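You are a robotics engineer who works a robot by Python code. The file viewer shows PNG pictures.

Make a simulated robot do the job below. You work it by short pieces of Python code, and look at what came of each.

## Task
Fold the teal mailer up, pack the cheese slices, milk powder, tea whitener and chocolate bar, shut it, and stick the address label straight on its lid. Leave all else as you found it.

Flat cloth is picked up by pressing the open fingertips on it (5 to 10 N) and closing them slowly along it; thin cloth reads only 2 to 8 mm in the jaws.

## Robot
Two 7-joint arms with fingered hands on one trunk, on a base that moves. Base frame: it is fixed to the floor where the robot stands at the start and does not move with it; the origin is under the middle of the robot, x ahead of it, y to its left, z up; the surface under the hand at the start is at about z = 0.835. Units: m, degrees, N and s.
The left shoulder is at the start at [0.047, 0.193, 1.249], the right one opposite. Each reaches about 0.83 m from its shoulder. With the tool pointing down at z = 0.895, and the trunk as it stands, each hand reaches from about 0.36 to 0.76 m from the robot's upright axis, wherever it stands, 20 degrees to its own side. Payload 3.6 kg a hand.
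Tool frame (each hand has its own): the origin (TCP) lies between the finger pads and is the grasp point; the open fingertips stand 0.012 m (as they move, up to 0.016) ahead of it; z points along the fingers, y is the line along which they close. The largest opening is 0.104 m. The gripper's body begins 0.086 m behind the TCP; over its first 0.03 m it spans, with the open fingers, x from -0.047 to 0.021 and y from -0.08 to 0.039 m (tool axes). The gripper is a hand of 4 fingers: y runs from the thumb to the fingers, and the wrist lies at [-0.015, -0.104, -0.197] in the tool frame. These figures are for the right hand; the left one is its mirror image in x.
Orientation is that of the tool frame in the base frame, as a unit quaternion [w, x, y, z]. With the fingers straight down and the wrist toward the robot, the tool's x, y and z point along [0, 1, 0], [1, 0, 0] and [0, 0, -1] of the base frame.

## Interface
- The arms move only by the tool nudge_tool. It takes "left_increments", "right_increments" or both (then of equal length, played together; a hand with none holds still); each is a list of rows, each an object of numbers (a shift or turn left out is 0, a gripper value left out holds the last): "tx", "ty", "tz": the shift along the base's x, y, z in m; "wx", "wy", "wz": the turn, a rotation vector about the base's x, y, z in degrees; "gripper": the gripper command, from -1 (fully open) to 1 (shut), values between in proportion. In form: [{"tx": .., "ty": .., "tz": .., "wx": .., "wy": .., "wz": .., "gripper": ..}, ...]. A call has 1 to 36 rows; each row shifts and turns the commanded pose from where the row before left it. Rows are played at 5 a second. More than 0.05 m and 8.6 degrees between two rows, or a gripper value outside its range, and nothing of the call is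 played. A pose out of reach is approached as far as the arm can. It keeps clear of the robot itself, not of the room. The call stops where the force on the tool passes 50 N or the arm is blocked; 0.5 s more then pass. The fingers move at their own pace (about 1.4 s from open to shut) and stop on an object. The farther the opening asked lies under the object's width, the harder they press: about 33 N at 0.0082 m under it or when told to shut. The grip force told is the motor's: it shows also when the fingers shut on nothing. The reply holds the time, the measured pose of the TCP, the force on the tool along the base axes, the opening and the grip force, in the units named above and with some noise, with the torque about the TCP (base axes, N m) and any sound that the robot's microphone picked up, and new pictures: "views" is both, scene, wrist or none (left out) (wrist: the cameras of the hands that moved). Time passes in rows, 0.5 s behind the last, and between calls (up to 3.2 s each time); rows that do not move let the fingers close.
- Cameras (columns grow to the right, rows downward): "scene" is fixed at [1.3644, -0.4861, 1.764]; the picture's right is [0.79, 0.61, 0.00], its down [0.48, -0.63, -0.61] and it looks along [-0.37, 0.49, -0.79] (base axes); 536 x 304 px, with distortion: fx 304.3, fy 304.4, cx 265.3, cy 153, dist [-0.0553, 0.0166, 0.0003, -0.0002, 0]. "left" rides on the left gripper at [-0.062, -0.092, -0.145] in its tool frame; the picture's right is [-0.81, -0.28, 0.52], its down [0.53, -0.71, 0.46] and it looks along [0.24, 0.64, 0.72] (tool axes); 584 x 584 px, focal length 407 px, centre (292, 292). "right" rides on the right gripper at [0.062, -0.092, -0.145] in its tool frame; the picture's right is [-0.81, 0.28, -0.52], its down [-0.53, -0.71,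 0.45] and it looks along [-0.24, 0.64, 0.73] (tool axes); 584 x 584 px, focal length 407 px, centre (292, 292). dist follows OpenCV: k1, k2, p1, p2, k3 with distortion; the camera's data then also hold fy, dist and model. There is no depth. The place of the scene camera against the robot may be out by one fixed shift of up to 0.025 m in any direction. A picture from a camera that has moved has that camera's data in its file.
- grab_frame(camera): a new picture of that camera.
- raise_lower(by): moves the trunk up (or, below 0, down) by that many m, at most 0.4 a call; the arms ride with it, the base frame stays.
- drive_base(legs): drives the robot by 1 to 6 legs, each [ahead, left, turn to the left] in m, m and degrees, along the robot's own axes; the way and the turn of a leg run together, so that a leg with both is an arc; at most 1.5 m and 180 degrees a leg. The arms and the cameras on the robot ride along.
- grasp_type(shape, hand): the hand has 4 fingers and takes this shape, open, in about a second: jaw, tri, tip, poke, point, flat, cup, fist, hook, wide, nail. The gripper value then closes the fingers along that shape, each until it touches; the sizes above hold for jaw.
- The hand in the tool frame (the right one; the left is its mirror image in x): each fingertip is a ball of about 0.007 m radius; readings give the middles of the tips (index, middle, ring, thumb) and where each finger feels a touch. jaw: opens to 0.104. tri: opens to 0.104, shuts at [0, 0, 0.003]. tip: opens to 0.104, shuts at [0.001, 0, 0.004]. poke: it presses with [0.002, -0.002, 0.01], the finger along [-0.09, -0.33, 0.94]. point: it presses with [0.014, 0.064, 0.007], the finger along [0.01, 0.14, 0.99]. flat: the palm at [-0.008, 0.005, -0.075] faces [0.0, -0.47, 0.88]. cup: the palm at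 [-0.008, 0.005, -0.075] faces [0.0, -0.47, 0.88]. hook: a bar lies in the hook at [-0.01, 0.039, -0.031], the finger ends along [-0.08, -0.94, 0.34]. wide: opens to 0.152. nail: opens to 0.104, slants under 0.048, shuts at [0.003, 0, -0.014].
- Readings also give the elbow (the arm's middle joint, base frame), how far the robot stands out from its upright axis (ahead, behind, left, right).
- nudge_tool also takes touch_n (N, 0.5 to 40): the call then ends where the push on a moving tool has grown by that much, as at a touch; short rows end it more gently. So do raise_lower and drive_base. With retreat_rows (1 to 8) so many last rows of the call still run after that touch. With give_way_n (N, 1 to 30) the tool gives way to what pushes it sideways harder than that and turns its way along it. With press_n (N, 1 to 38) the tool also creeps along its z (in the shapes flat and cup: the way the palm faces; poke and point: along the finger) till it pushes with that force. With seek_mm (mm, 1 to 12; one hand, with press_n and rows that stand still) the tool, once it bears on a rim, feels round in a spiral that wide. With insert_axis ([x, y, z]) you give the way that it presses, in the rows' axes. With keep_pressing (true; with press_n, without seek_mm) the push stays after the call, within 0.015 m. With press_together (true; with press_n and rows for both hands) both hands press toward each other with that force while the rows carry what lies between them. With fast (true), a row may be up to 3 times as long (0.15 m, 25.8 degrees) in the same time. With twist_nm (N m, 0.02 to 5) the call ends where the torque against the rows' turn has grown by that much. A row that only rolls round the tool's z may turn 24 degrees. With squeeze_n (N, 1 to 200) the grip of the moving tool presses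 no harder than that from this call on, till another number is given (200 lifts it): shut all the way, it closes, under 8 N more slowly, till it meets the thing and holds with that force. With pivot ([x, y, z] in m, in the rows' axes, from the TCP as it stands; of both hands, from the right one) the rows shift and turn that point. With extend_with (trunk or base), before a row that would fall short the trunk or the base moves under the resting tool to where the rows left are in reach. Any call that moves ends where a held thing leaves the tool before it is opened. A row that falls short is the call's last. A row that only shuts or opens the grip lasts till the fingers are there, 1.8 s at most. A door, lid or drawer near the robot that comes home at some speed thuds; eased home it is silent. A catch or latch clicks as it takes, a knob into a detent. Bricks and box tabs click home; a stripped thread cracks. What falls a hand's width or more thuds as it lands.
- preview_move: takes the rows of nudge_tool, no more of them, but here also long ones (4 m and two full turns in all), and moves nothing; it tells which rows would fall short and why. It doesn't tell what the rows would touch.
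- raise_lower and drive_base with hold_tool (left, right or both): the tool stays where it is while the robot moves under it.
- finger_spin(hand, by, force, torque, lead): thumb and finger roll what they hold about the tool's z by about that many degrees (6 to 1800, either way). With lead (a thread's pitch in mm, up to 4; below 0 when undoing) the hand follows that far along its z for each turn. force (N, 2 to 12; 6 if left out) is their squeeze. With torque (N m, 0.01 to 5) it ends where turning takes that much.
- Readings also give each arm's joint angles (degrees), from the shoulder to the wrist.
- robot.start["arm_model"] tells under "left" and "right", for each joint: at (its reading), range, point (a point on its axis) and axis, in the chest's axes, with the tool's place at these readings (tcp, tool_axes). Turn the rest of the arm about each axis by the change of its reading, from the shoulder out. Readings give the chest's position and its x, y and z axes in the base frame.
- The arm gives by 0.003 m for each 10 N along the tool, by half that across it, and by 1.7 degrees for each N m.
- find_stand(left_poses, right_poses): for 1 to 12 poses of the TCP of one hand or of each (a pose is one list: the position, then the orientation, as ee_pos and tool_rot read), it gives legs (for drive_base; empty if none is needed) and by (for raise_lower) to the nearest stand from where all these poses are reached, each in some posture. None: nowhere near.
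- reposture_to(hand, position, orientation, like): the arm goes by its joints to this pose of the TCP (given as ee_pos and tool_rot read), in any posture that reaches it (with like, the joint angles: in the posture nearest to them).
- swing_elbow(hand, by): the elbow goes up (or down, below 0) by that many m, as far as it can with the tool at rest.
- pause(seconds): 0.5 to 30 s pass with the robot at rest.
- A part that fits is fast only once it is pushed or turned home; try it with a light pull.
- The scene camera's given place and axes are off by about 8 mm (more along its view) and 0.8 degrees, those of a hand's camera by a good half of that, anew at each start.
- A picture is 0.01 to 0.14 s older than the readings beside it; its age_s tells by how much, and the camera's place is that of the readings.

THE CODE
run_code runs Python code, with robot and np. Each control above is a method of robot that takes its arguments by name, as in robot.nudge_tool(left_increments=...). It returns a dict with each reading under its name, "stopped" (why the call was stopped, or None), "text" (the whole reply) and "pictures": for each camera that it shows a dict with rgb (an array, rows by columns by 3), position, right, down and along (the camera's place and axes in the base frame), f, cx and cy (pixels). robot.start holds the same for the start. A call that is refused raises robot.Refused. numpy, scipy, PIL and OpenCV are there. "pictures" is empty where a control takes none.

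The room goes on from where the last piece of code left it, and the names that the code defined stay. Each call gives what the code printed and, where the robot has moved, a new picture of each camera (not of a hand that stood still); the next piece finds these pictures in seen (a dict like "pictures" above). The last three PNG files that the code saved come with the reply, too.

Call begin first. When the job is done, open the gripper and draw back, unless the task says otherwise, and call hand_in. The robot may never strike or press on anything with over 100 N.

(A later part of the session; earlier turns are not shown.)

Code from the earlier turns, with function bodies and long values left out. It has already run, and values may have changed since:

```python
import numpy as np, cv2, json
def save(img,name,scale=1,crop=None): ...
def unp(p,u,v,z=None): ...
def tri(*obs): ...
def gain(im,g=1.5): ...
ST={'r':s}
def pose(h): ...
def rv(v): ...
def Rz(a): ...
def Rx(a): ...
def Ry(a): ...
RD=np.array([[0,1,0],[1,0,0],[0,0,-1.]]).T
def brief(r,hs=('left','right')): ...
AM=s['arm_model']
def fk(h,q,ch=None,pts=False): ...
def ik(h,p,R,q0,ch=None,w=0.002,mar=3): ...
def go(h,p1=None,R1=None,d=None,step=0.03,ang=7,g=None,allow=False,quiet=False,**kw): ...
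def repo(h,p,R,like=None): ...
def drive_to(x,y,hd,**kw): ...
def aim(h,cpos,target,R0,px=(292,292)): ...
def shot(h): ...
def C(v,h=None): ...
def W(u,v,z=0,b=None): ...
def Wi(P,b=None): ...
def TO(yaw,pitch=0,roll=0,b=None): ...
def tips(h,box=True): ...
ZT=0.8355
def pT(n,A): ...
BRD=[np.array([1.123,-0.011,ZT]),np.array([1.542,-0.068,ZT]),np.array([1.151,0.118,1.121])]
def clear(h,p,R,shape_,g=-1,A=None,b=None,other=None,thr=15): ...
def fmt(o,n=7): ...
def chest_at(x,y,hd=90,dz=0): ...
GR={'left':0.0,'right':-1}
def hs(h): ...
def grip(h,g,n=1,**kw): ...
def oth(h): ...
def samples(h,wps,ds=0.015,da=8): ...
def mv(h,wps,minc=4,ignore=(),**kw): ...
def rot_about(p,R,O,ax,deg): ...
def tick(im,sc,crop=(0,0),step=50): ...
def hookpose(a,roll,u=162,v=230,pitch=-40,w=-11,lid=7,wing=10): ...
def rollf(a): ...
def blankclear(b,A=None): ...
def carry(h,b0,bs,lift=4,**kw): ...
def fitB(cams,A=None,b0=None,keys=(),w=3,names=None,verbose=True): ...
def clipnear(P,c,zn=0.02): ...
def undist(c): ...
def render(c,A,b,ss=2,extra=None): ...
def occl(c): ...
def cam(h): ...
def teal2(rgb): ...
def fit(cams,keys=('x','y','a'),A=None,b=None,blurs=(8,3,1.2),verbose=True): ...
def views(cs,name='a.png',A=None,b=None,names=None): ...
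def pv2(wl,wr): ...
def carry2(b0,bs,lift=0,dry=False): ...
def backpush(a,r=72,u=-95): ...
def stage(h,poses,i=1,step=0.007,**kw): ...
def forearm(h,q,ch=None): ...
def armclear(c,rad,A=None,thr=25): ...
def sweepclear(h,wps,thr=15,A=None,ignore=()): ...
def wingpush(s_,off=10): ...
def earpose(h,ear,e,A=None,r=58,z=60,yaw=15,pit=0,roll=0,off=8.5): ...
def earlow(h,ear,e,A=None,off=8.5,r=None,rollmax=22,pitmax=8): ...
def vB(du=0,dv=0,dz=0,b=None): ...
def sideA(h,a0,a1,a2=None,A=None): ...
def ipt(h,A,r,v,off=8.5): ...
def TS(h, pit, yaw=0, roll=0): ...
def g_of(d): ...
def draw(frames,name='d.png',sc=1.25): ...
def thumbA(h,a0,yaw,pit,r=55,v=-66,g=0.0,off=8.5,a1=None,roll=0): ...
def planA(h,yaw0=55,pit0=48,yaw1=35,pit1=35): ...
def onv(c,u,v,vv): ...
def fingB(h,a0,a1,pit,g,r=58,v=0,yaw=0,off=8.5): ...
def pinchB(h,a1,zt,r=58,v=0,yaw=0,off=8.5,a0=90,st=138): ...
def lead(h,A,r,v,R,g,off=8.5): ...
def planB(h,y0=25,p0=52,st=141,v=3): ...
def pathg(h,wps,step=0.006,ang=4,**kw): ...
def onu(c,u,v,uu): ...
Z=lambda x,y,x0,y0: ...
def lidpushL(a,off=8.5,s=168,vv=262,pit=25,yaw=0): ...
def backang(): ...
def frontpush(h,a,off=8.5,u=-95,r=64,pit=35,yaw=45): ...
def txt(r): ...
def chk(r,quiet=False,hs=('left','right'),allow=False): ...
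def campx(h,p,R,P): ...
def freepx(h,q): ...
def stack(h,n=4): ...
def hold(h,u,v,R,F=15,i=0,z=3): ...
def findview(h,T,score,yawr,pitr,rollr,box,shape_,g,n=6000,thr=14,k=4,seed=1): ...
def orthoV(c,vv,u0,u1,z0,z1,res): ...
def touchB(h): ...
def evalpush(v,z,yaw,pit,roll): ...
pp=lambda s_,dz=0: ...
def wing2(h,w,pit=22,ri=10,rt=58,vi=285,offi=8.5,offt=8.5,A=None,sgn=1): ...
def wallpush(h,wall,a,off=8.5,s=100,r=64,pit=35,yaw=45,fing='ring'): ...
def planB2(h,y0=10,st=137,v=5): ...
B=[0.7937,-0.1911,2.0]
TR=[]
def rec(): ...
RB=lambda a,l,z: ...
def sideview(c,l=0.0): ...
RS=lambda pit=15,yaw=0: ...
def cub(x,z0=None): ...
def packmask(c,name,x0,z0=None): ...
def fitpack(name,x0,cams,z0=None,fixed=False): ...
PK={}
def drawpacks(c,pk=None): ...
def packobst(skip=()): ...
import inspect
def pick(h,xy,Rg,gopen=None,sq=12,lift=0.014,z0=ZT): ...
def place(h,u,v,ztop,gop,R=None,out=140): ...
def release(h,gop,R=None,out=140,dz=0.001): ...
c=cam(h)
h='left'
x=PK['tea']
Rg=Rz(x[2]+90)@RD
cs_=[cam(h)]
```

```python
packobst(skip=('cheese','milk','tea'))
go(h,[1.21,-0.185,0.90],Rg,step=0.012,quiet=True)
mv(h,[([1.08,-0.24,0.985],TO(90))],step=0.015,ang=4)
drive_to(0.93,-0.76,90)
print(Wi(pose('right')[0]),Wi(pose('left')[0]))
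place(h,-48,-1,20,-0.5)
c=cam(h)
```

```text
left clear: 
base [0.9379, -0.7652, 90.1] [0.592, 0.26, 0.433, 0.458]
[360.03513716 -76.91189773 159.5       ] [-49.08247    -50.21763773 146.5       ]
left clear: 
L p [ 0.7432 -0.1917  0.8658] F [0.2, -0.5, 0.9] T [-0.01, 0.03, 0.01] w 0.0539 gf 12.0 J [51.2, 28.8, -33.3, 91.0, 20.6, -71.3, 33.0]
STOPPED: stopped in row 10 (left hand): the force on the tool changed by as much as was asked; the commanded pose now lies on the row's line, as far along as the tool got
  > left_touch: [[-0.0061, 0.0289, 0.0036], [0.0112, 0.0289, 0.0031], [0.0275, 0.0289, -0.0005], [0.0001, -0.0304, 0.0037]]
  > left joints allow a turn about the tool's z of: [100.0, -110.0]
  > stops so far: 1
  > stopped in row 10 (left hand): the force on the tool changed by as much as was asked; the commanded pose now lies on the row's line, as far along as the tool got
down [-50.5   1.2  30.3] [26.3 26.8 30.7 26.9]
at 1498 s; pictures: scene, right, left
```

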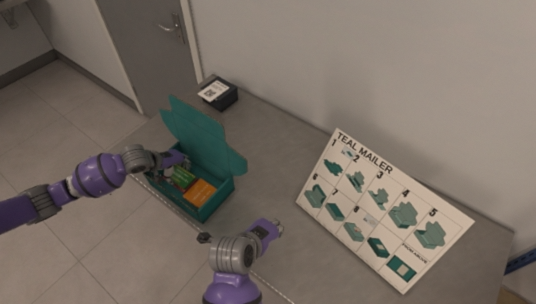

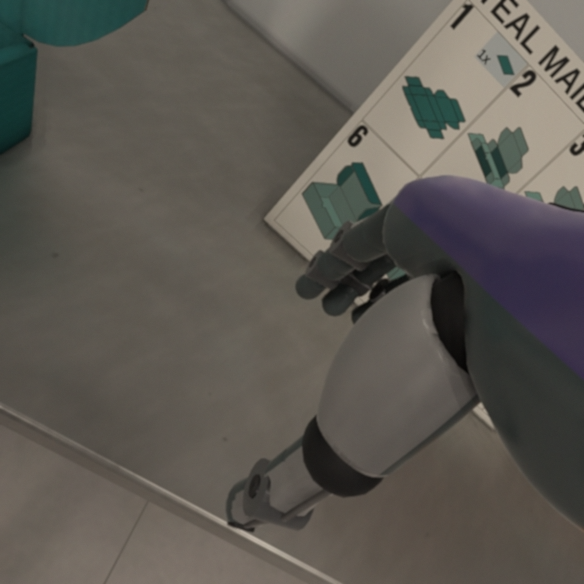

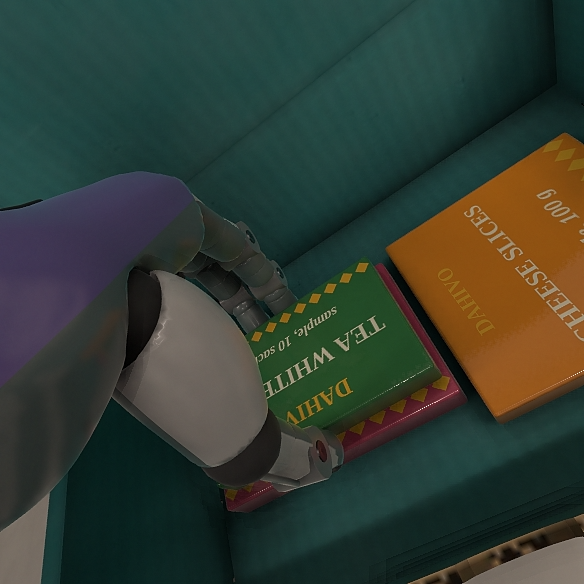

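```python
release(h,-0.5)
PK['tea']=np.r_[W(-50.5,1)[:2],2,98,58,14,ZT+0.019]
c=cam(h); save(drawpacks(c),'a.png')
print(TR); print(BRD); print(AM['left']['range'])
```

```text
L p [ 0.7446 -0.193   0.8668] F [0.2, 0.4, -0.1] T [0.03, 0.01, -0.07] w 0.0745 gf 0.1 J [51.0, 28.7, -33.3, 91.3, 20.5, -71.4, 33.1]
  > left_mean force: [-0.16, 0.02, -0.01]
  > right_mean force: [-0.2, -0.04, 0.03]
  > left joints allow a turn about the tool's z of: [100.0, -110.0]
  > stops so far: 1
[([-0.474, 0.062], array([-1.0000e-03,  2.7500e-02,  1.2544e+00]), array([[-5.900e-03,  9.403e-01, -3.403e-01],
       [-1.000e+00, -6.300e-03, -2.000e-04],
       [-2.300e-03,  3.403e-01,  9.403e-01]])), ([-0.374, 0.162], array([-0.0013,  0.0584,  1.15  ]), array([[-0.0055,  0.8645, -0.5027],
       [-1.    , -0.0063,  0.    ],
       [-0.0032,  0.5026,  0.8645]])), ([-0.274, 0.262], array([-0.0012,  0.0744,  1.0578]), array([[-0.0051,  0.8137, -0.5813],
       [-1.    , -0.0063,  0.    ],
       [-0.0037,  0.5813,  0.8137]])), ([-0.174, 0.362], array([-0.002 ,  0.0998,  0.9555]), array([[-0.0048,  0.7552, -0.6555],
       [-1.    , -0.0063,  0.    ],
       [-0.0041,  0.6555,  0.7552]])), ([-0.074, 0.462], array([-7.000e-04,  1.329e-01,  8.488e-01]), array([[-0.0044,  0.691 , -0.7229],
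       [-1.    , -0.0063,  0.    ],
       [-0.0046,  0.7229,  0.691 ]])), ([-0.344, 0.192], array([-5.0000e-04,  6.2300e-02,  1.1208e+00]), array([[-0.0054,  0.8475, -0.5308],
       [-1.    , -0.0063,  0.    ],
       [-0.0033,  0.5308,  0.8475]])), ([-0.474, 0.062], array([-7.0000e-04,  2.8200e-02,  1.2534e+00]), array([[-5.900e-03,  9.401e-01, -3.408e-01],
       [-1.000e+00, -6.300e-03, -1.000e-04],
       [-2.200e-03,  3.408e-01,  9.401e-01]]))]
[array([ 1.123 , -0.011 ,  0.8355]), array([ 1.542 , -0.068 ,  0.8355]), array([1.151, 0.118, 1.121])]
[[-66.0, 170.0], [-23.0, 147.0], [-147.0, 147.0], [2.0, 144.0], [-164.0, 164.0], [-115.0, 115.0], [-172.0, 172.0]]
at 1503 s; pictures: scene, left, a.png
```

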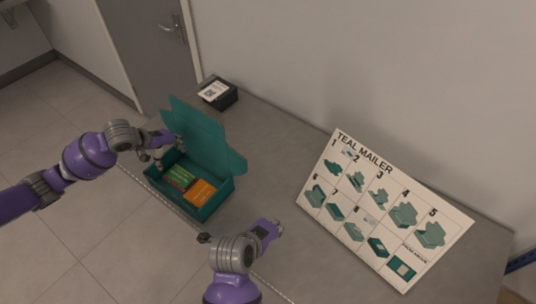

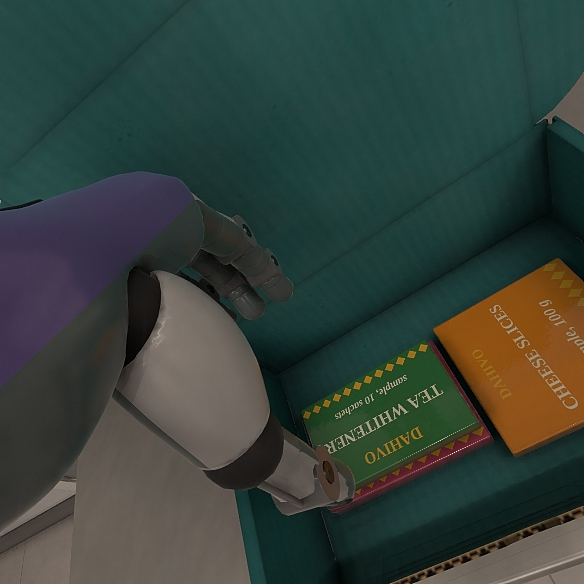

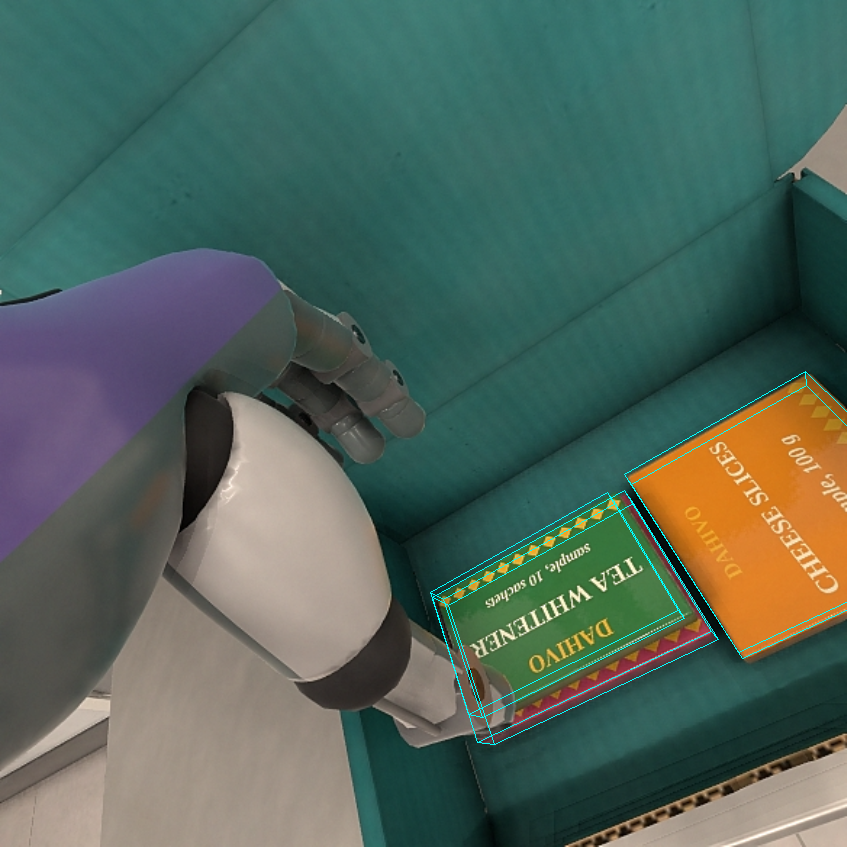

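```python
mv('left',[([0.72,-0.30,1.03],RS(15))],step=0.025)
drive_to(0.74,-0.76,90)
h='right'
grip(h,-0.35,1)
for roll in (0,10,15,20,-10,-15):
    R=TO(90,0,0)
    R=rv(vB(0,1,0)/np.linalg.norm(vB(0,1,0))*roll)@R if False else Rz(B[2])@Ry(roll)@Rz(90)@RD
    print(roll,np.round(R[:,2],2),fmt(clear(h,W(150,-4,40),R,'jaw',-0.35,thr=25)))
```

```text
left clear: 
base [0.7514, -0.765, 90.3] [0.586, 0.26, 0.49, 0.458]
0 [ 0.  0. -1.] 4:sR/index 4:tR/index 6:sR/thumb 6:tR/thumb 7:sR/index_tip 7:ebR/index 10:ebR/index_tip
10 [-0.17 -0.01 -0.98] 6:sR/index_tip 7:sR/index 9:ebR/index_tip 10:ebR/index 12:iR/index_tip 12:sR/thumb_tip 12:tR/index
15 [-0.26 -0.01 -0.97] 6:sR/index_tip 7:sR/index 9:ebR/index_tip 10:ebR/index 12:iR/index_tip 12:sR/thumb_tip 13:iR/index
20 [-0.34 -0.01 -0.94] 5:sR/index_tip 7:sR/index 8:ebR/index_tip 10:ebR/index 11:sR/thumb_tip 11:iR/index_tip 13:iR/index
-10 [ 0.17  0.01 -0.98] -4:sR/index -4:tR/index -2:tR/thumb -2:sR/thumb 0:ebR/index 1:iR/index 2:efR/thumb
-15 [ 0.26  0.01 -0.97] -8:tR/index -8:sR/index -6:sR/thumb -6:tR/thumb -4:ebR/index -3:iR/index -2:efR/thumb
at 1508 s; pictures: scene, right, left
```

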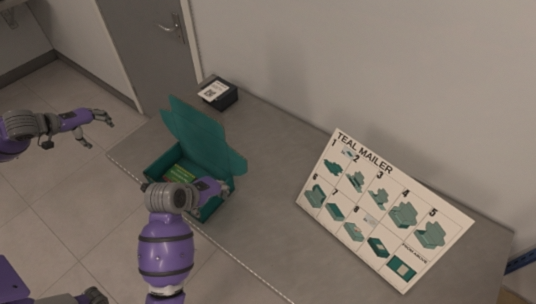

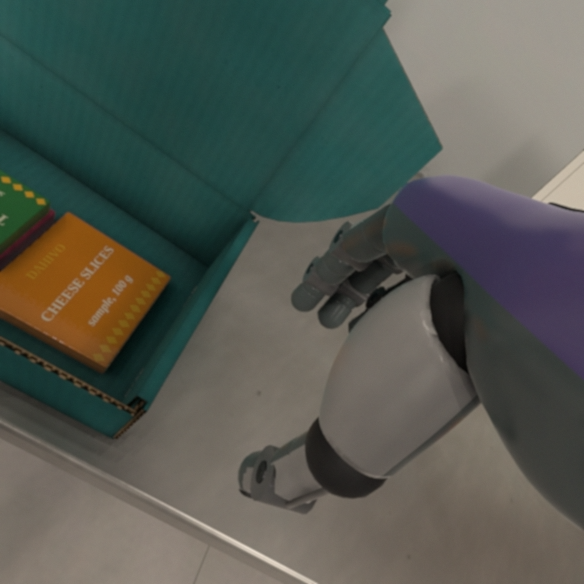

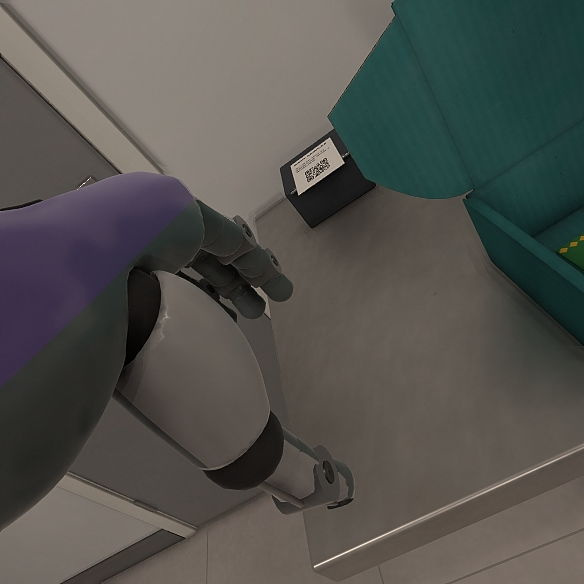

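```python
R=Rz(B[2])@Ry(12)@Rz(86)@RD
mv(h,[(W(165,-20,140),R),(W(165,-4,90),R),(W(160,-4,36),R)],step=0.015)
print(tips(h))
r=go(h,d=[-0.03,0,0],R1=R,step=0.004,touch_n=6,allow=True); print(tips(h))
c=cam(h); cl=cam('left'); views([c,cl])
```

```text
right clear: 19:sR/index_tip 22:ebR/index_tip 22:efR/thumb_tip 22:table/middle_tip 23:tR/thumb 25:iR/index_tip
[[155.2  40.1  32.2]
 [171.5  38.7  28.8]
 [188.2  37.9  28.3]
 [155.5 -46.   32.8]]
R p [ 0.9226 -0.1902  0.8712] F [1.7, 0.1, -0.4] T [0.0, 0.03, 0.0] w 0.0701 gf 0.0 J [46.1, 26.1, -22.4, 91.2, 28.4, -68.6, 28.5]
  > right_touch: [[0.0118, 0.0421, 0.0051], -, -, [0.0069, -0.0432, 0.0038]]
  > right joints allow a turn about the tool's z of: [120.0, -90.0]
  > stops so far: 1
[[125.4  38.5  32.3]
 [141.8  38.3  29.2]
 [158.5  37.2  28.6]
 [124.9 -46.3  33.1]]
at 1513 s; pictures: scene, right, a.png
```

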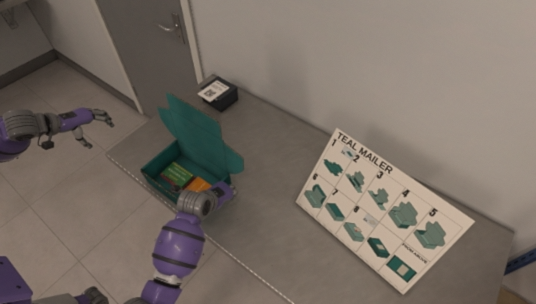

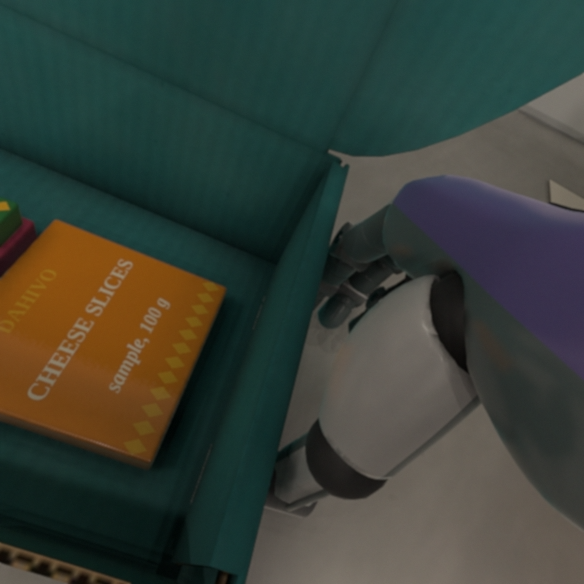

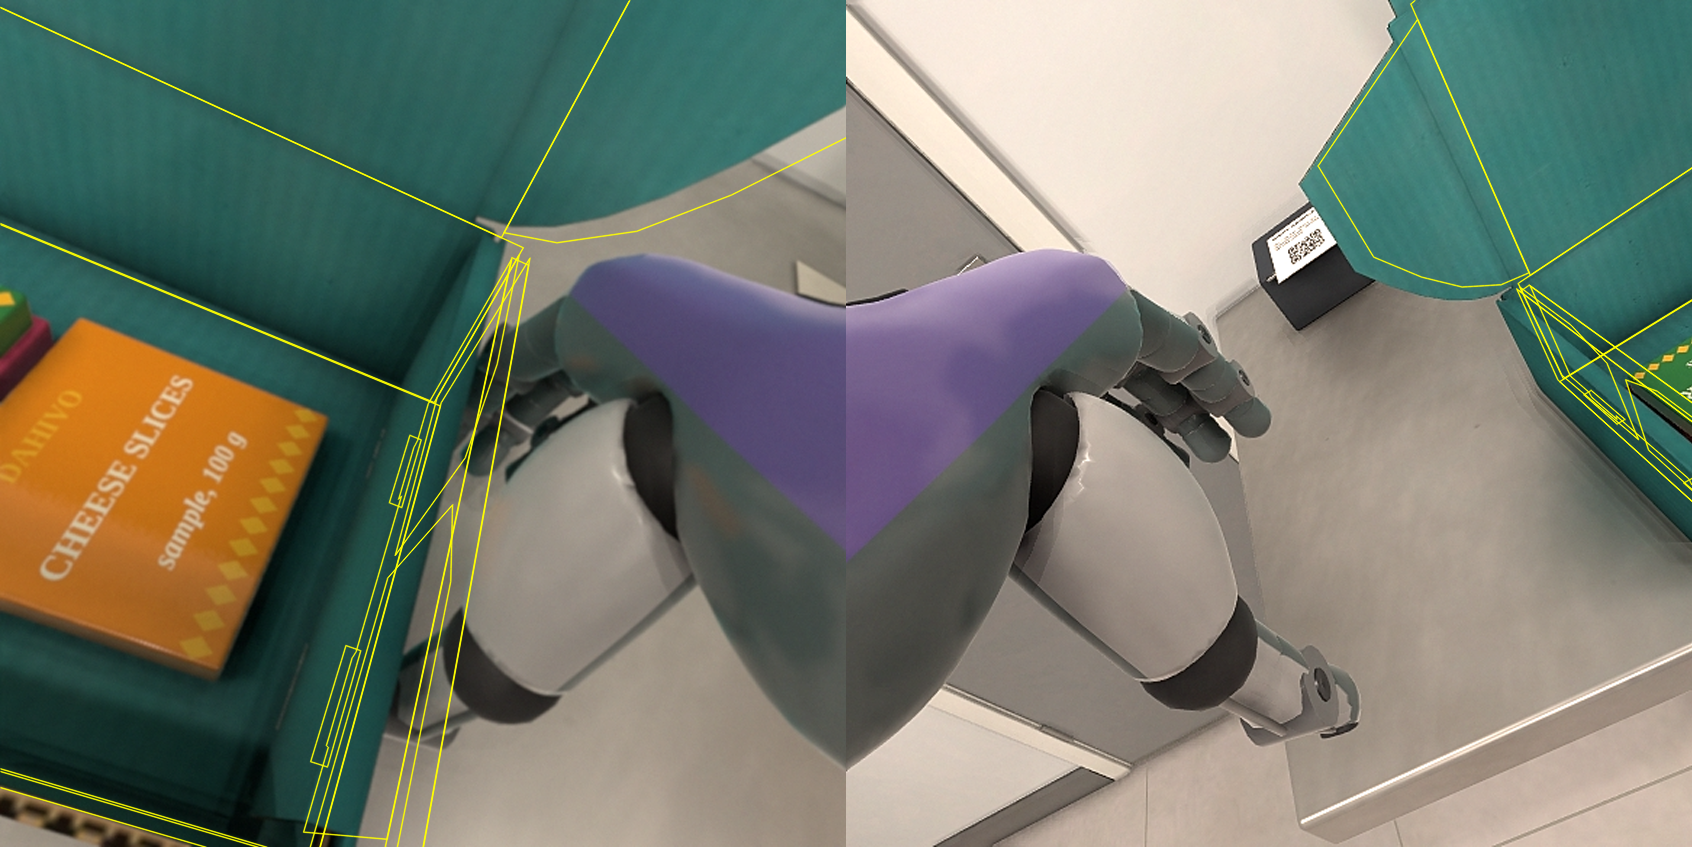

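```python
r=go(h,d=[-0.155,0.003,0],R1=R,step=0.005,touch_n=6,allow=True)
p=pose(h)[0]; B0=list(B)
B[0]=float(p[0]-0.1405); B[1]=B0[1]+0.003
mv(h,[(p+[0.025,0,0.005],R),(p+[0.04,-0.03,0.09],R),(p+[0.07,-0.07,0.15],RS(10))],step=0.015,minc=-5)
c=stack(h,2); cl=stack('left',2); s=C(shot('scene'),'scene')
A2,b2=fit([c,cl],blurs=(4,2,1.2)); views([c,cl],b=b2)
```

```text
R p [ 0.7681 -0.184   0.872 ] F [1.3, -0.4, -0.2] T [-0.01, 0.02, 0.01] w 0.0698 gf 0.0 J [54.1, 11.7, -38.0, 85.8, 14.4, -71.9, 44.0]
  > right_touch: [[0.0122, 0.0416, 0.0047], -, -, [0.007, -0.0445, 0.0044]]
  > right joints allow a turn about the tool's z of: [90.0, -100.0]
  > stops so far: 1
right clear: 12:sR/index_tip 15:ebR/index_tip 15:efR/thumb_tip 16:tR/thumb 18:iR/index_tip
fit [ 0.6289 -0.1905  2.3185] {'front': 87.5, 'back': 86.6, 'wR': -3.5, 'lid': 2.0, 'efL': 90.0, 'efR': 90.0, 'ebR': 90.0, 'sR': 90.0, 'ebL': 90.0, 'sL': 90.0, 'tL': 88.0, 'iL': 92.0, 'tR': 90.0, 'iR': 90.0}
at 1523 s; pictures: scene, right, a.png
```

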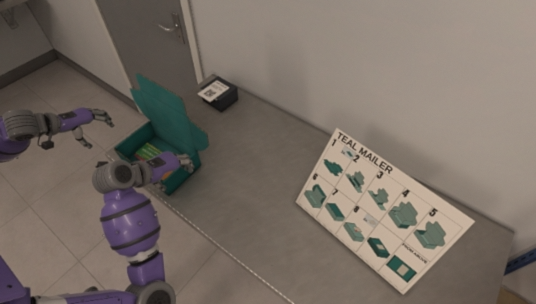

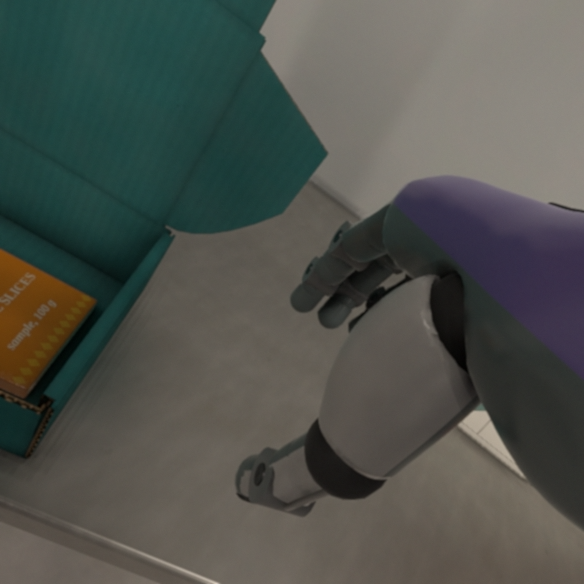

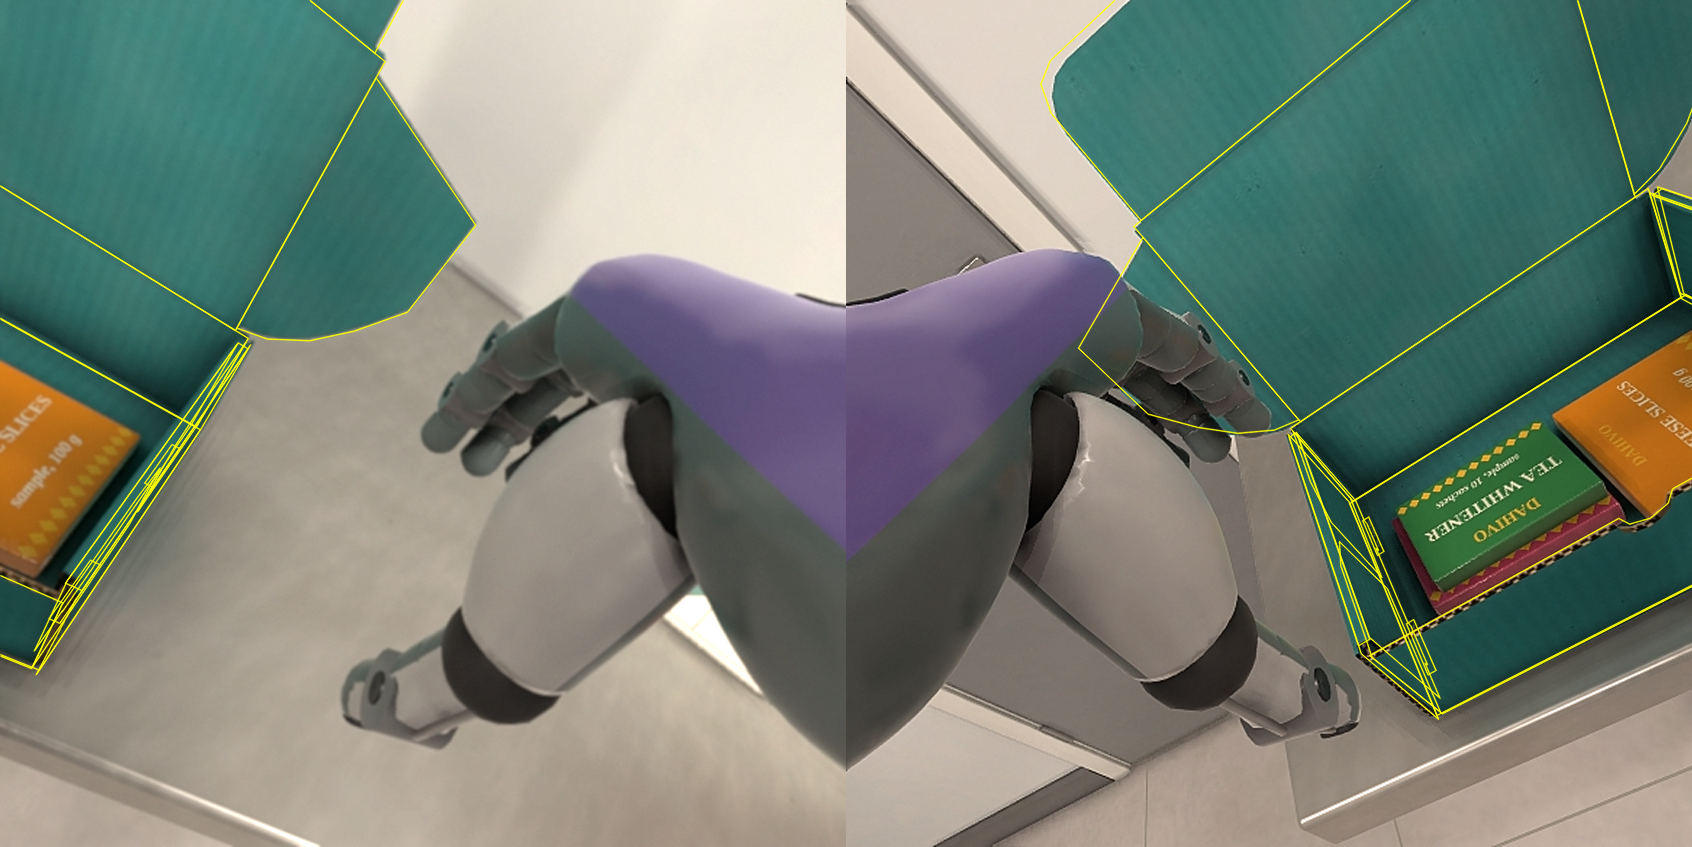

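```python
Bold=B0
PKB={n:np.r_[Wi(np.r_[PK[n][:2],ZT],Bold)[:2],PK[n][2]-Bold[2],PK[n][3:]] for n in ('cheese','milk','tea')}
B[:]=b2
def syncpk():
    for n,x in PKB.items(): PK[n]=np.r_[W(x[0],x[1])[:2],x[2]+B[2],x[3:]]
syncpk()
bx,by,bh=ST['r']['robot x, y, heading']
for q in ([5,25,0,30,0,0,0],[0,22,0,40,0,0,0],[-10,25,0,50,0,0,0],[-20,25,0,70,0,-20,0]):
    tp,tR,P,A=fk('right',q,None,True)
    print(q,'sh',np.round(P[1]-[bx,by,0],3),'el',np.round(P[3]-[bx,by,0],3),'wr',np.round(P[5]-[bx,by,0],3),'tcp',np.round(tp-[bx,by,0],3),np.round(tR[:,2],2))
print(ST['r']['right_joint angles'],ST['r']['right_elbow'])
```

```text
[5, 25, 0, 30, 0, 0, 0] sh [0.187 0.049 1.249] el [0.319 0.007 0.968] wr [0.43  0.062 0.706] tcp [0.505 0.09  0.497] [ 0.42 -0.34 -0.84]
[0, 22, 0, 40, 0, 0, 0] sh [0.187 0.049 1.249] el [ 0.304 -0.02   0.966] wr [0.394 0.059 0.703] tcp [0.451 0.106 0.491] [ 0.38 -0.26 -0.89]
[-10, 25, 0, 50, 0, 0, 0] sh [0.187 0.049 1.249] el [ 0.32  -0.064  0.988] wr [0.407 0.018 0.725] tcp [0.464 0.067 0.514] [ 0.41 -0.24 -0.88]
[-20, 25, 0, 70, 0, -20, 0] sh [0.187 0.049 1.249] el [ 0.32  -0.108  1.012] wr [0.372 0.02  0.758] tcp [0.43  0.031 0.542] [ 0.41 -0.39 -0.82]
[56.3, 24.8, -37.3, 123.5, 12.4, -99.7, 44.6] [1.053, -0.5245, 1.0288]
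at 1523 s; pictures: none, as the robot has not moved
```

```python
drive_to(1.10,-0.92,90)
qpark=[-30,22,0,45,0,0,0]
tp,tR,P,A=fk('right',qpark,None,True); bx,by,bh=ST['r']['robot x, y, heading']
print(np.round(P[[3,5]]-[bx,by,0],3),np.round(tp-[bx,by,0],3))
RHOME=list(ST['r']['right_joint angles'])
repo('right',tp,tR,like=qpark); print(ST['r']['right_elbow'],ST['r']['stands out'],ST['r']['chest position'])
```

```text
base [1.0893, -0.9239, 89.9] [0.57, 0.26, 0.489, 0.38]
[[ 0.309 -0.153  1.04 ]
 [ 0.393 -0.193  0.765]] [ 0.447 -0.24   0.554]
R p [ 1.5365 -1.1644  0.5526] F [0.2, -0.3, -0.2] T [0.04, -0.03, 0.01] w 0.0698 gf 0.1 J [-29.8, 22.0, 0.2, 44.6, -5.9, 0.2, 5.8]
  > stops so far: 1
[1.3966, -1.0763, 1.0378] [0.529, 0.289, 0.49, 0.481] [1.0871, -0.8937, 1.2555]
at 1530 s; pictures: scene, right, left
```

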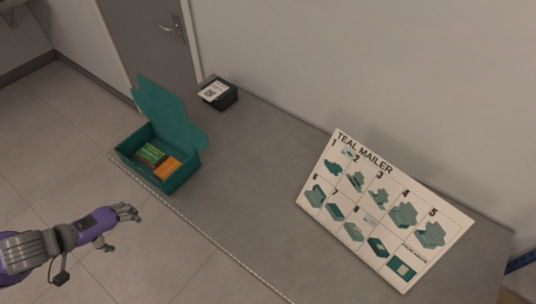

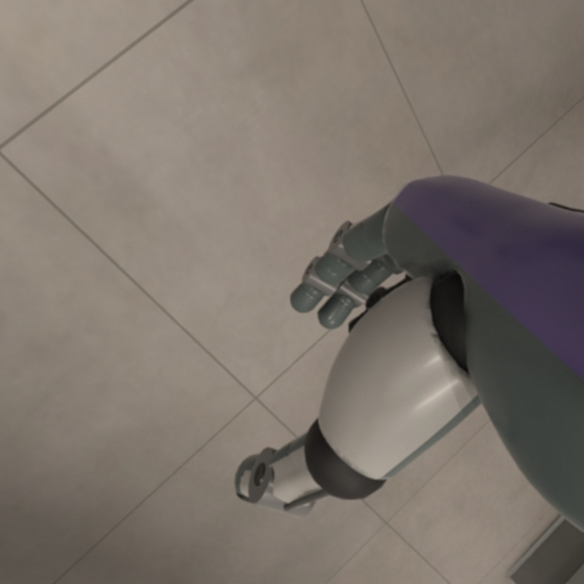

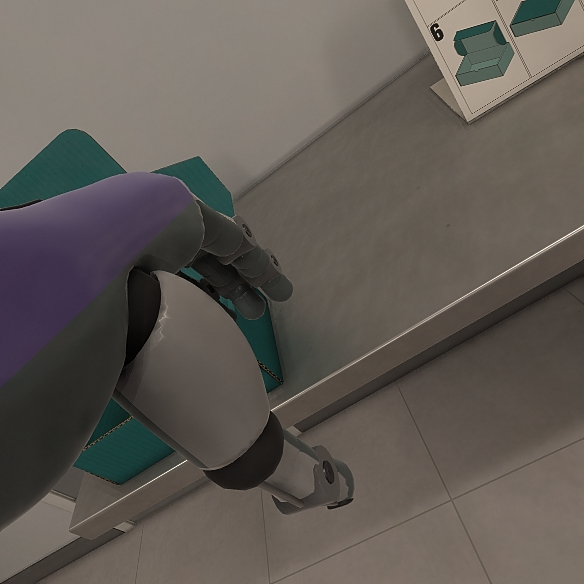

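```python
def upperarm(h,q,ch=None):
    P=fk(h,q,ch,True)[2]; s,e=P[1],P[3]
    return np.array([s+(e-s)*t for t in (0,0.25,0.5,0.75,1)]),np.array([0.075,0.065,0.06,0.06,0.058])
def fullclear(h,q,ch=None,g=-0.5,thr=60,shape_='jaw'):
    p,R=fk(h,q,ch)
    o=clear(h,p,R,shape_,g,thr=thr)+armclear(*forearm(h,q,ch),thr=thr)+[(d,n,'upper') for d,n,_ in armclear(*upperarm(h,q,ch),thr=thr)]
    best={}
    for d,n,pt in sorted(o): best.setdefault((n,pt if pt in('upper','forearm') else 'hand'),(d,n,pt))
    return sorted(best.values())
def RL(yaw,pit=0,roll=0): return Rz(yaw)@Rx(roll)@Ry(-pit)@RD
qL=np.array(ST['r']['left_joint angles']); print(qL,ST['r']['left_elbow'])
T=np.array([[1.36,0.26,0.845]])
for (bx,by) in ((1.17,-0.55),(1.17,-0.50)):
  ch=chest_at(bx,by)
  print(fmt(fullclear('left',qL,ch)))
  for cpos,yaw in (((1.02,0.02,1.10),65),((1.0,0.06,1.05),60),((1.0,0.08,1.10),55)):
    p,R=aim('left',np.array(cpos),T[0],RL(yaw,15),px=(430,230))
    q,e1,e2=ik('left',p,R,[70,20,-40,60,30,-60,0],ch)
    print(bx,by,np.round(p,3),np.round(R[:,2],2),np.round(q),round(e1,1),round(e2,1),fmt(fullclear('left',q,ch)))
```

```text
[ 38.1  46.7 -17.4 136.5  24.7 -85.7  42.2] [0.6748, -0.7783, 1.0504]

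1.17 -0.55 [1.077 0.144 0.981] [ 0.34  0.11 -0.93] [ 75.  13. -22.  51.  64. -60. -34.] 0.0 0.0 
1.17 -0.55 [1.079 0.183 0.942] [ 0.42  0.12 -0.9 ] [ 88.   6. -16.  11.  79. -55. -69.] 17.1 2.1 
1.17 -0.55 [1.074 0.194 0.98 ] [ 0.33  0.06 -0.94] [ 94.   6. -19.  11.  72. -59. -63.] 24.3 3.1 

1.17 -0.5 [1.077 0.144 0.981] [ 0.34  0.11 -0.93] [ 65.  21. -25.  73.  64. -61. -21.] 0.0 0.0 38:wR/forearm
1.17 -0.5 [1.079 0.183 0.942] [ 0.42  0.12 -0.9 ] [ 72.  11. -14.  43.  71. -61. -52.] 0.0 0.0 54:wR/forearm
1.17 -0.5 [1.074 0.194 0.98 ] [ 0.33  0.06 -0.94] [ 82.  10. -17.  35.  67. -67. -51.] 0.0 0.0
at 1530 s; pictures: none, as the robot has not moved
```

```python
h='left'
qlook=np.array([75,13,-22,51,64,-60,-34.])
p,R=fk(h,qlook)
mv(h,[(p+[-0.03,0,0.02],R)],step=0.025); brief(ST['r'],(h,))
q=np.array(ST['r']['left_joint angles'])
bx,by,bh=ST['r']['robot x, y, heading']
for t in np.linspace(0,1,9):
    xx,yy=bx+(1.15-bx)*t,by+(-0.56-by)*t
    print(round(xx,3),round(yy,3),fmt(fullclear(h,q,chest_at(xx,yy),GR[h],thr=80)))
```

```text
left clear: 
L p [ 0.9722 -0.2302  1.0018] F [0.3, -0.1, 0.1] T [-0.01, 0.0, -0.03] w 0.0783 gf 0.1 J [77.9, 19.3, -28.7, 51.6, 73.0, -60.0, -33.4]
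  > left joints allow a turn about the tool's z of: [20.0, -120.0]
  > stops so far: 1
1.089 -0.924 
1.097 -0.878 
1.104 -0.833 
1.112 -0.787 
1.12 -0.742 77:wR/wrist
1.127 -0.696 71:wR/forearm 71:wR/wrist
1.135 -0.651 53:wR/forearm 73:tuck/forearm 78:board/index_tip 80:lid/forearm
1.142 -0.605 42:wR/forearm 70:tuck/forearm 77:lid/forearm
1.15 -0.56 39:wR/forearm 73:tuck/forearm 78:lid/forearm
at 1532 s; pictures: scene, left
```

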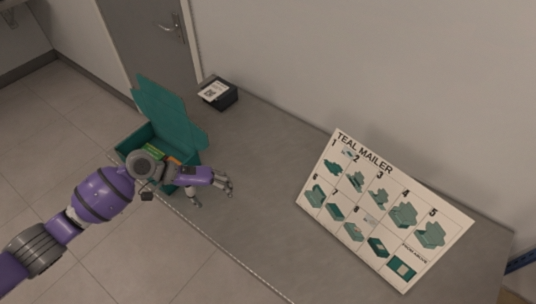

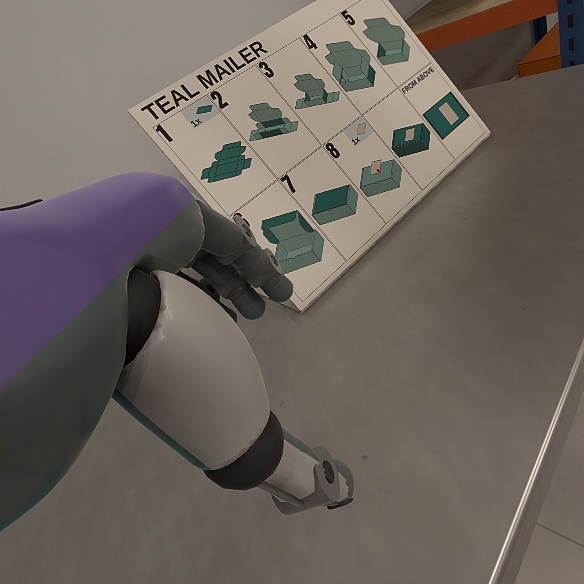

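```python
drive_to(1.16,-0.72,90,touch_n=5)
drive_to(1.17,-0.56,90,touch_n=5)
brief(ST['r'],(h,)); print(fmt(fullclear(h,ST['r']['left_joint angles'],None,GR[h],thr=80)))
CH=[stack(h,3)]; save(gain(CH[0]['rgb']),'a.png',2)
```

```text
base [1.159, -0.7187, 89.9] [0.761, 0.289, 0.364, 0.481]
base [1.1703, -0.5639, 89.7] [0.761, 0.289, 0.364, 0.481]
L p [1.0519 0.1278 1.0011] F [-0.3, 0.9, 0.0] T [0.0, 0.0, -0.02] w 0.0783 gf 0.1 J [77.9, 19.3, -28.8, 51.8, 72.7, -59.8, -33.1]
  > stops so far: 1
54:wR/forearm 78:board/index
at 1541 s; pictures: scene, right, left, a.png
```

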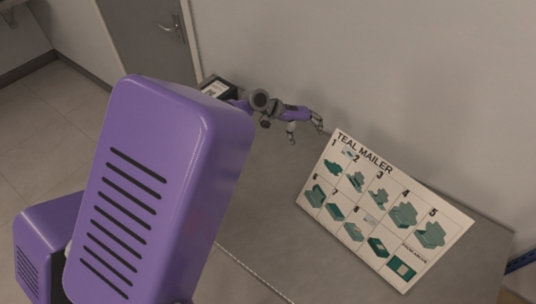

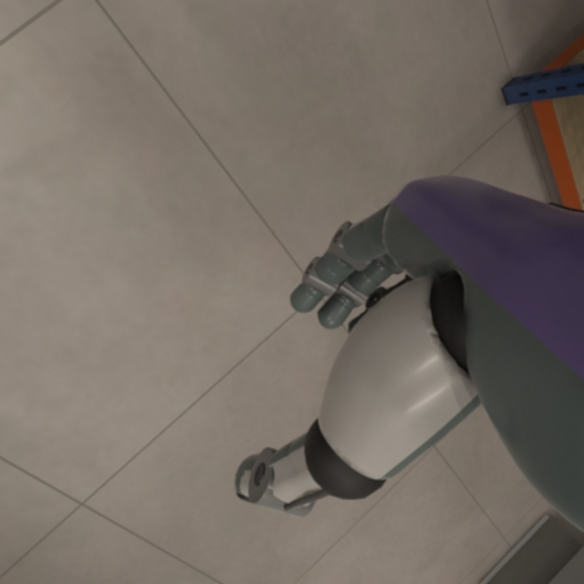

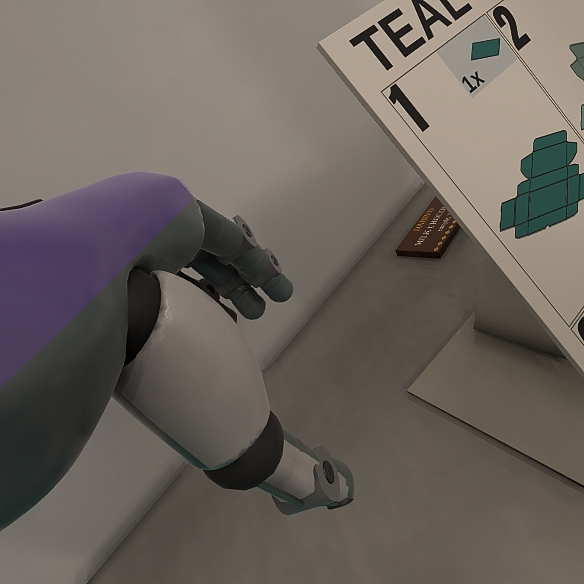

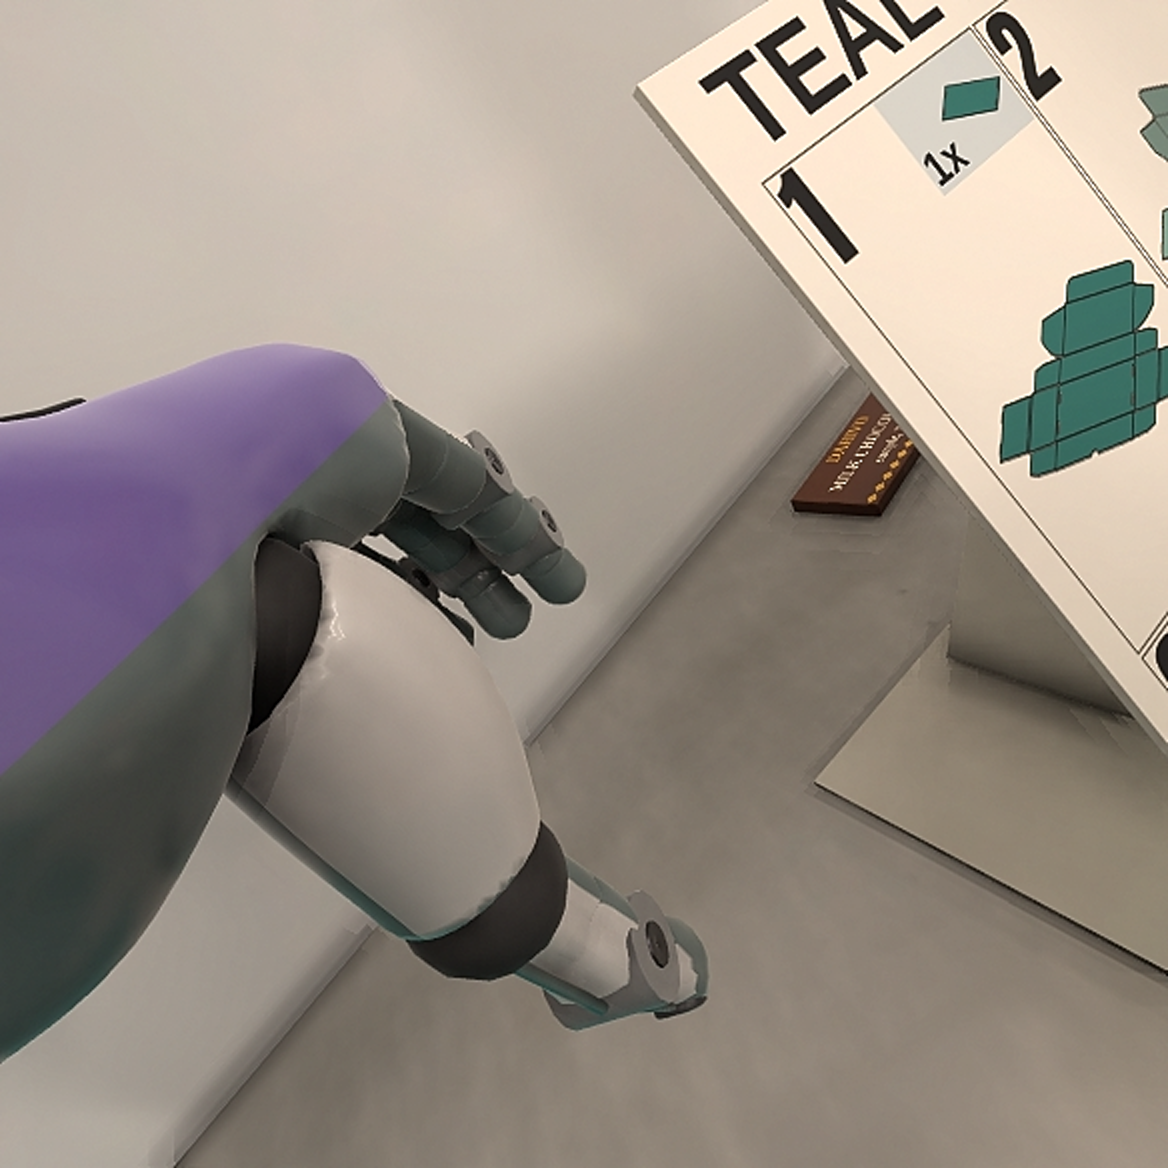

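```python
drive_to(1.17,-0.48,90,touch_n=5)
print(fmt(fullclear(h,ST['r']['left_joint angles'],None,GR[h],thr=80)))
CH.append(stack(h,3))
p,R=aim('left',np.array((1.07,0.13,1.04)),T[0],RL(45,15),px=(400,260))
print(p); mv(h,[(p,R)],step=0.015,minc=15); print(fmt(fullclear(h,ST['r']['left_joint angles'],None,GR[h],thr=80)))
CH.append(stack(h,3)); save(np.hstack([gain(CH[1]['rgb']),gain(CH[2]['rgb'])]),'a.png',1.45)
```

```text
base [1.1688, -0.4811, 90.3] [0.762, 0.289, 0.364, 0.481]
60:wR/forearm 62:wall/ring 64:wR/upper
[1.16575312 0.23615573 0.92845072]
left clear: 
Traceback (most recent call last):
  File "code217", line 5, in <module>
    print(p); mv(h,[(p,R)],step=0.015,minc=15); print(fmt(fullclear(h,ST['r']['left_joint angles'],None,GR[h],thr=80)))
              ~~^^^^^^^^^^^^^^^^^^^^^^^^^^^^^^
  File "code41", line 27, in mv
    return path(h,wps,**kw)
  File "code24", line 14, in path
    if not t.startswith('every row'): raise Stop('preview: '+t)
                                      ^^^^^^^^^^^^^^^^^^^^^^^^^
Stop: preview: left hand would fall short: row 2, 3 (row 2: the arm is stretched; short by 0.019 m and 2.0 degrees; the last pose is in reach with the trunk moved by -0.1 m; with extend_with the robot looks for a place from which the rows are in reach)
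at 1543 s; pictures: scene, right, left
```

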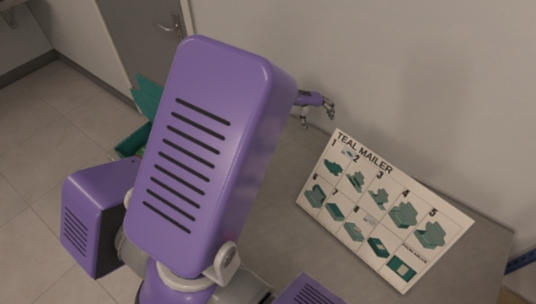

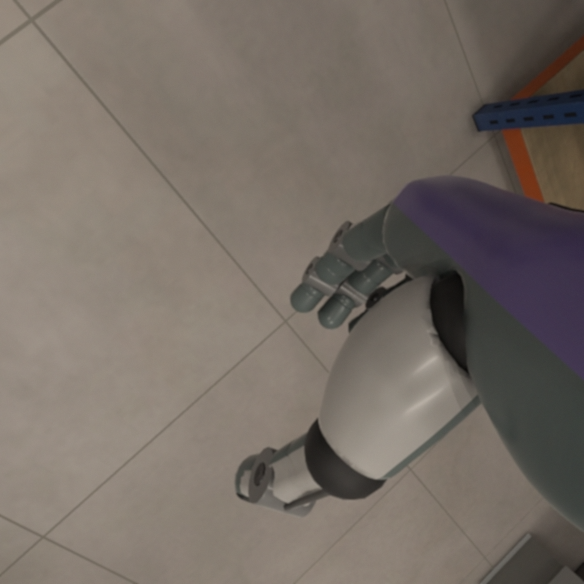

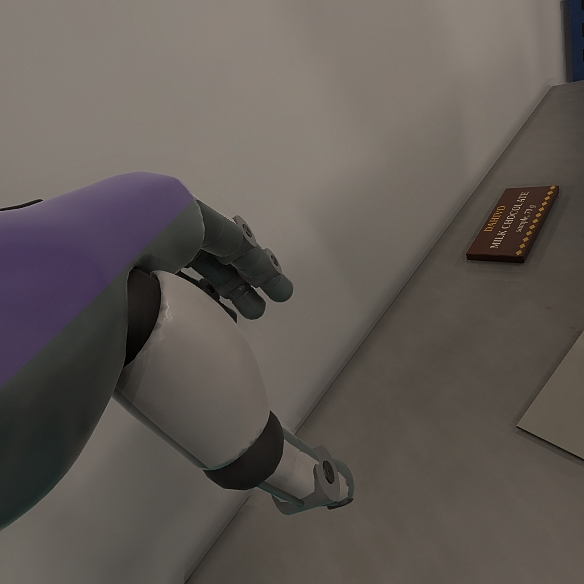

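```python
p0,R0=pose(h)
R=Rz(-22)@R0; wr=p0+R0@[0.015,-0.104,-0.197]
p=wr-R@[0.015,-0.104,-0.197]+[-0.0,0.0,0]
print(p); mv(h,[(p,R)],step=0.015,minc=15); print(fmt(fullclear(h,ST['r']['left_joint angles'],None,GR[h],thr=80)))
CH.append(stack(h,3)); save(np.hstack([gain(CH[1]['rgb']),gain(CH[2]['rgb'])]),'a.png',1.45)
save(gain(CH[1]['rgb'],1.9),'b.png',8,crop=(450,170,580,280))
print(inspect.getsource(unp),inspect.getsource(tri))
```

```text
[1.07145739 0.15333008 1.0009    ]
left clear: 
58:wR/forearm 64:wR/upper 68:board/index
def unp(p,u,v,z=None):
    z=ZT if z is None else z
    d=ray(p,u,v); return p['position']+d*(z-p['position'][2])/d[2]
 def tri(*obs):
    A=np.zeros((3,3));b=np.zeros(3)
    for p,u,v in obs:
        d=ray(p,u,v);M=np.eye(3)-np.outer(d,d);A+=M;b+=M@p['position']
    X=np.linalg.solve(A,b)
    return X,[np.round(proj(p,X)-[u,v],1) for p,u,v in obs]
at 1545 s; pictures: scene, left, a.png, b.png
```

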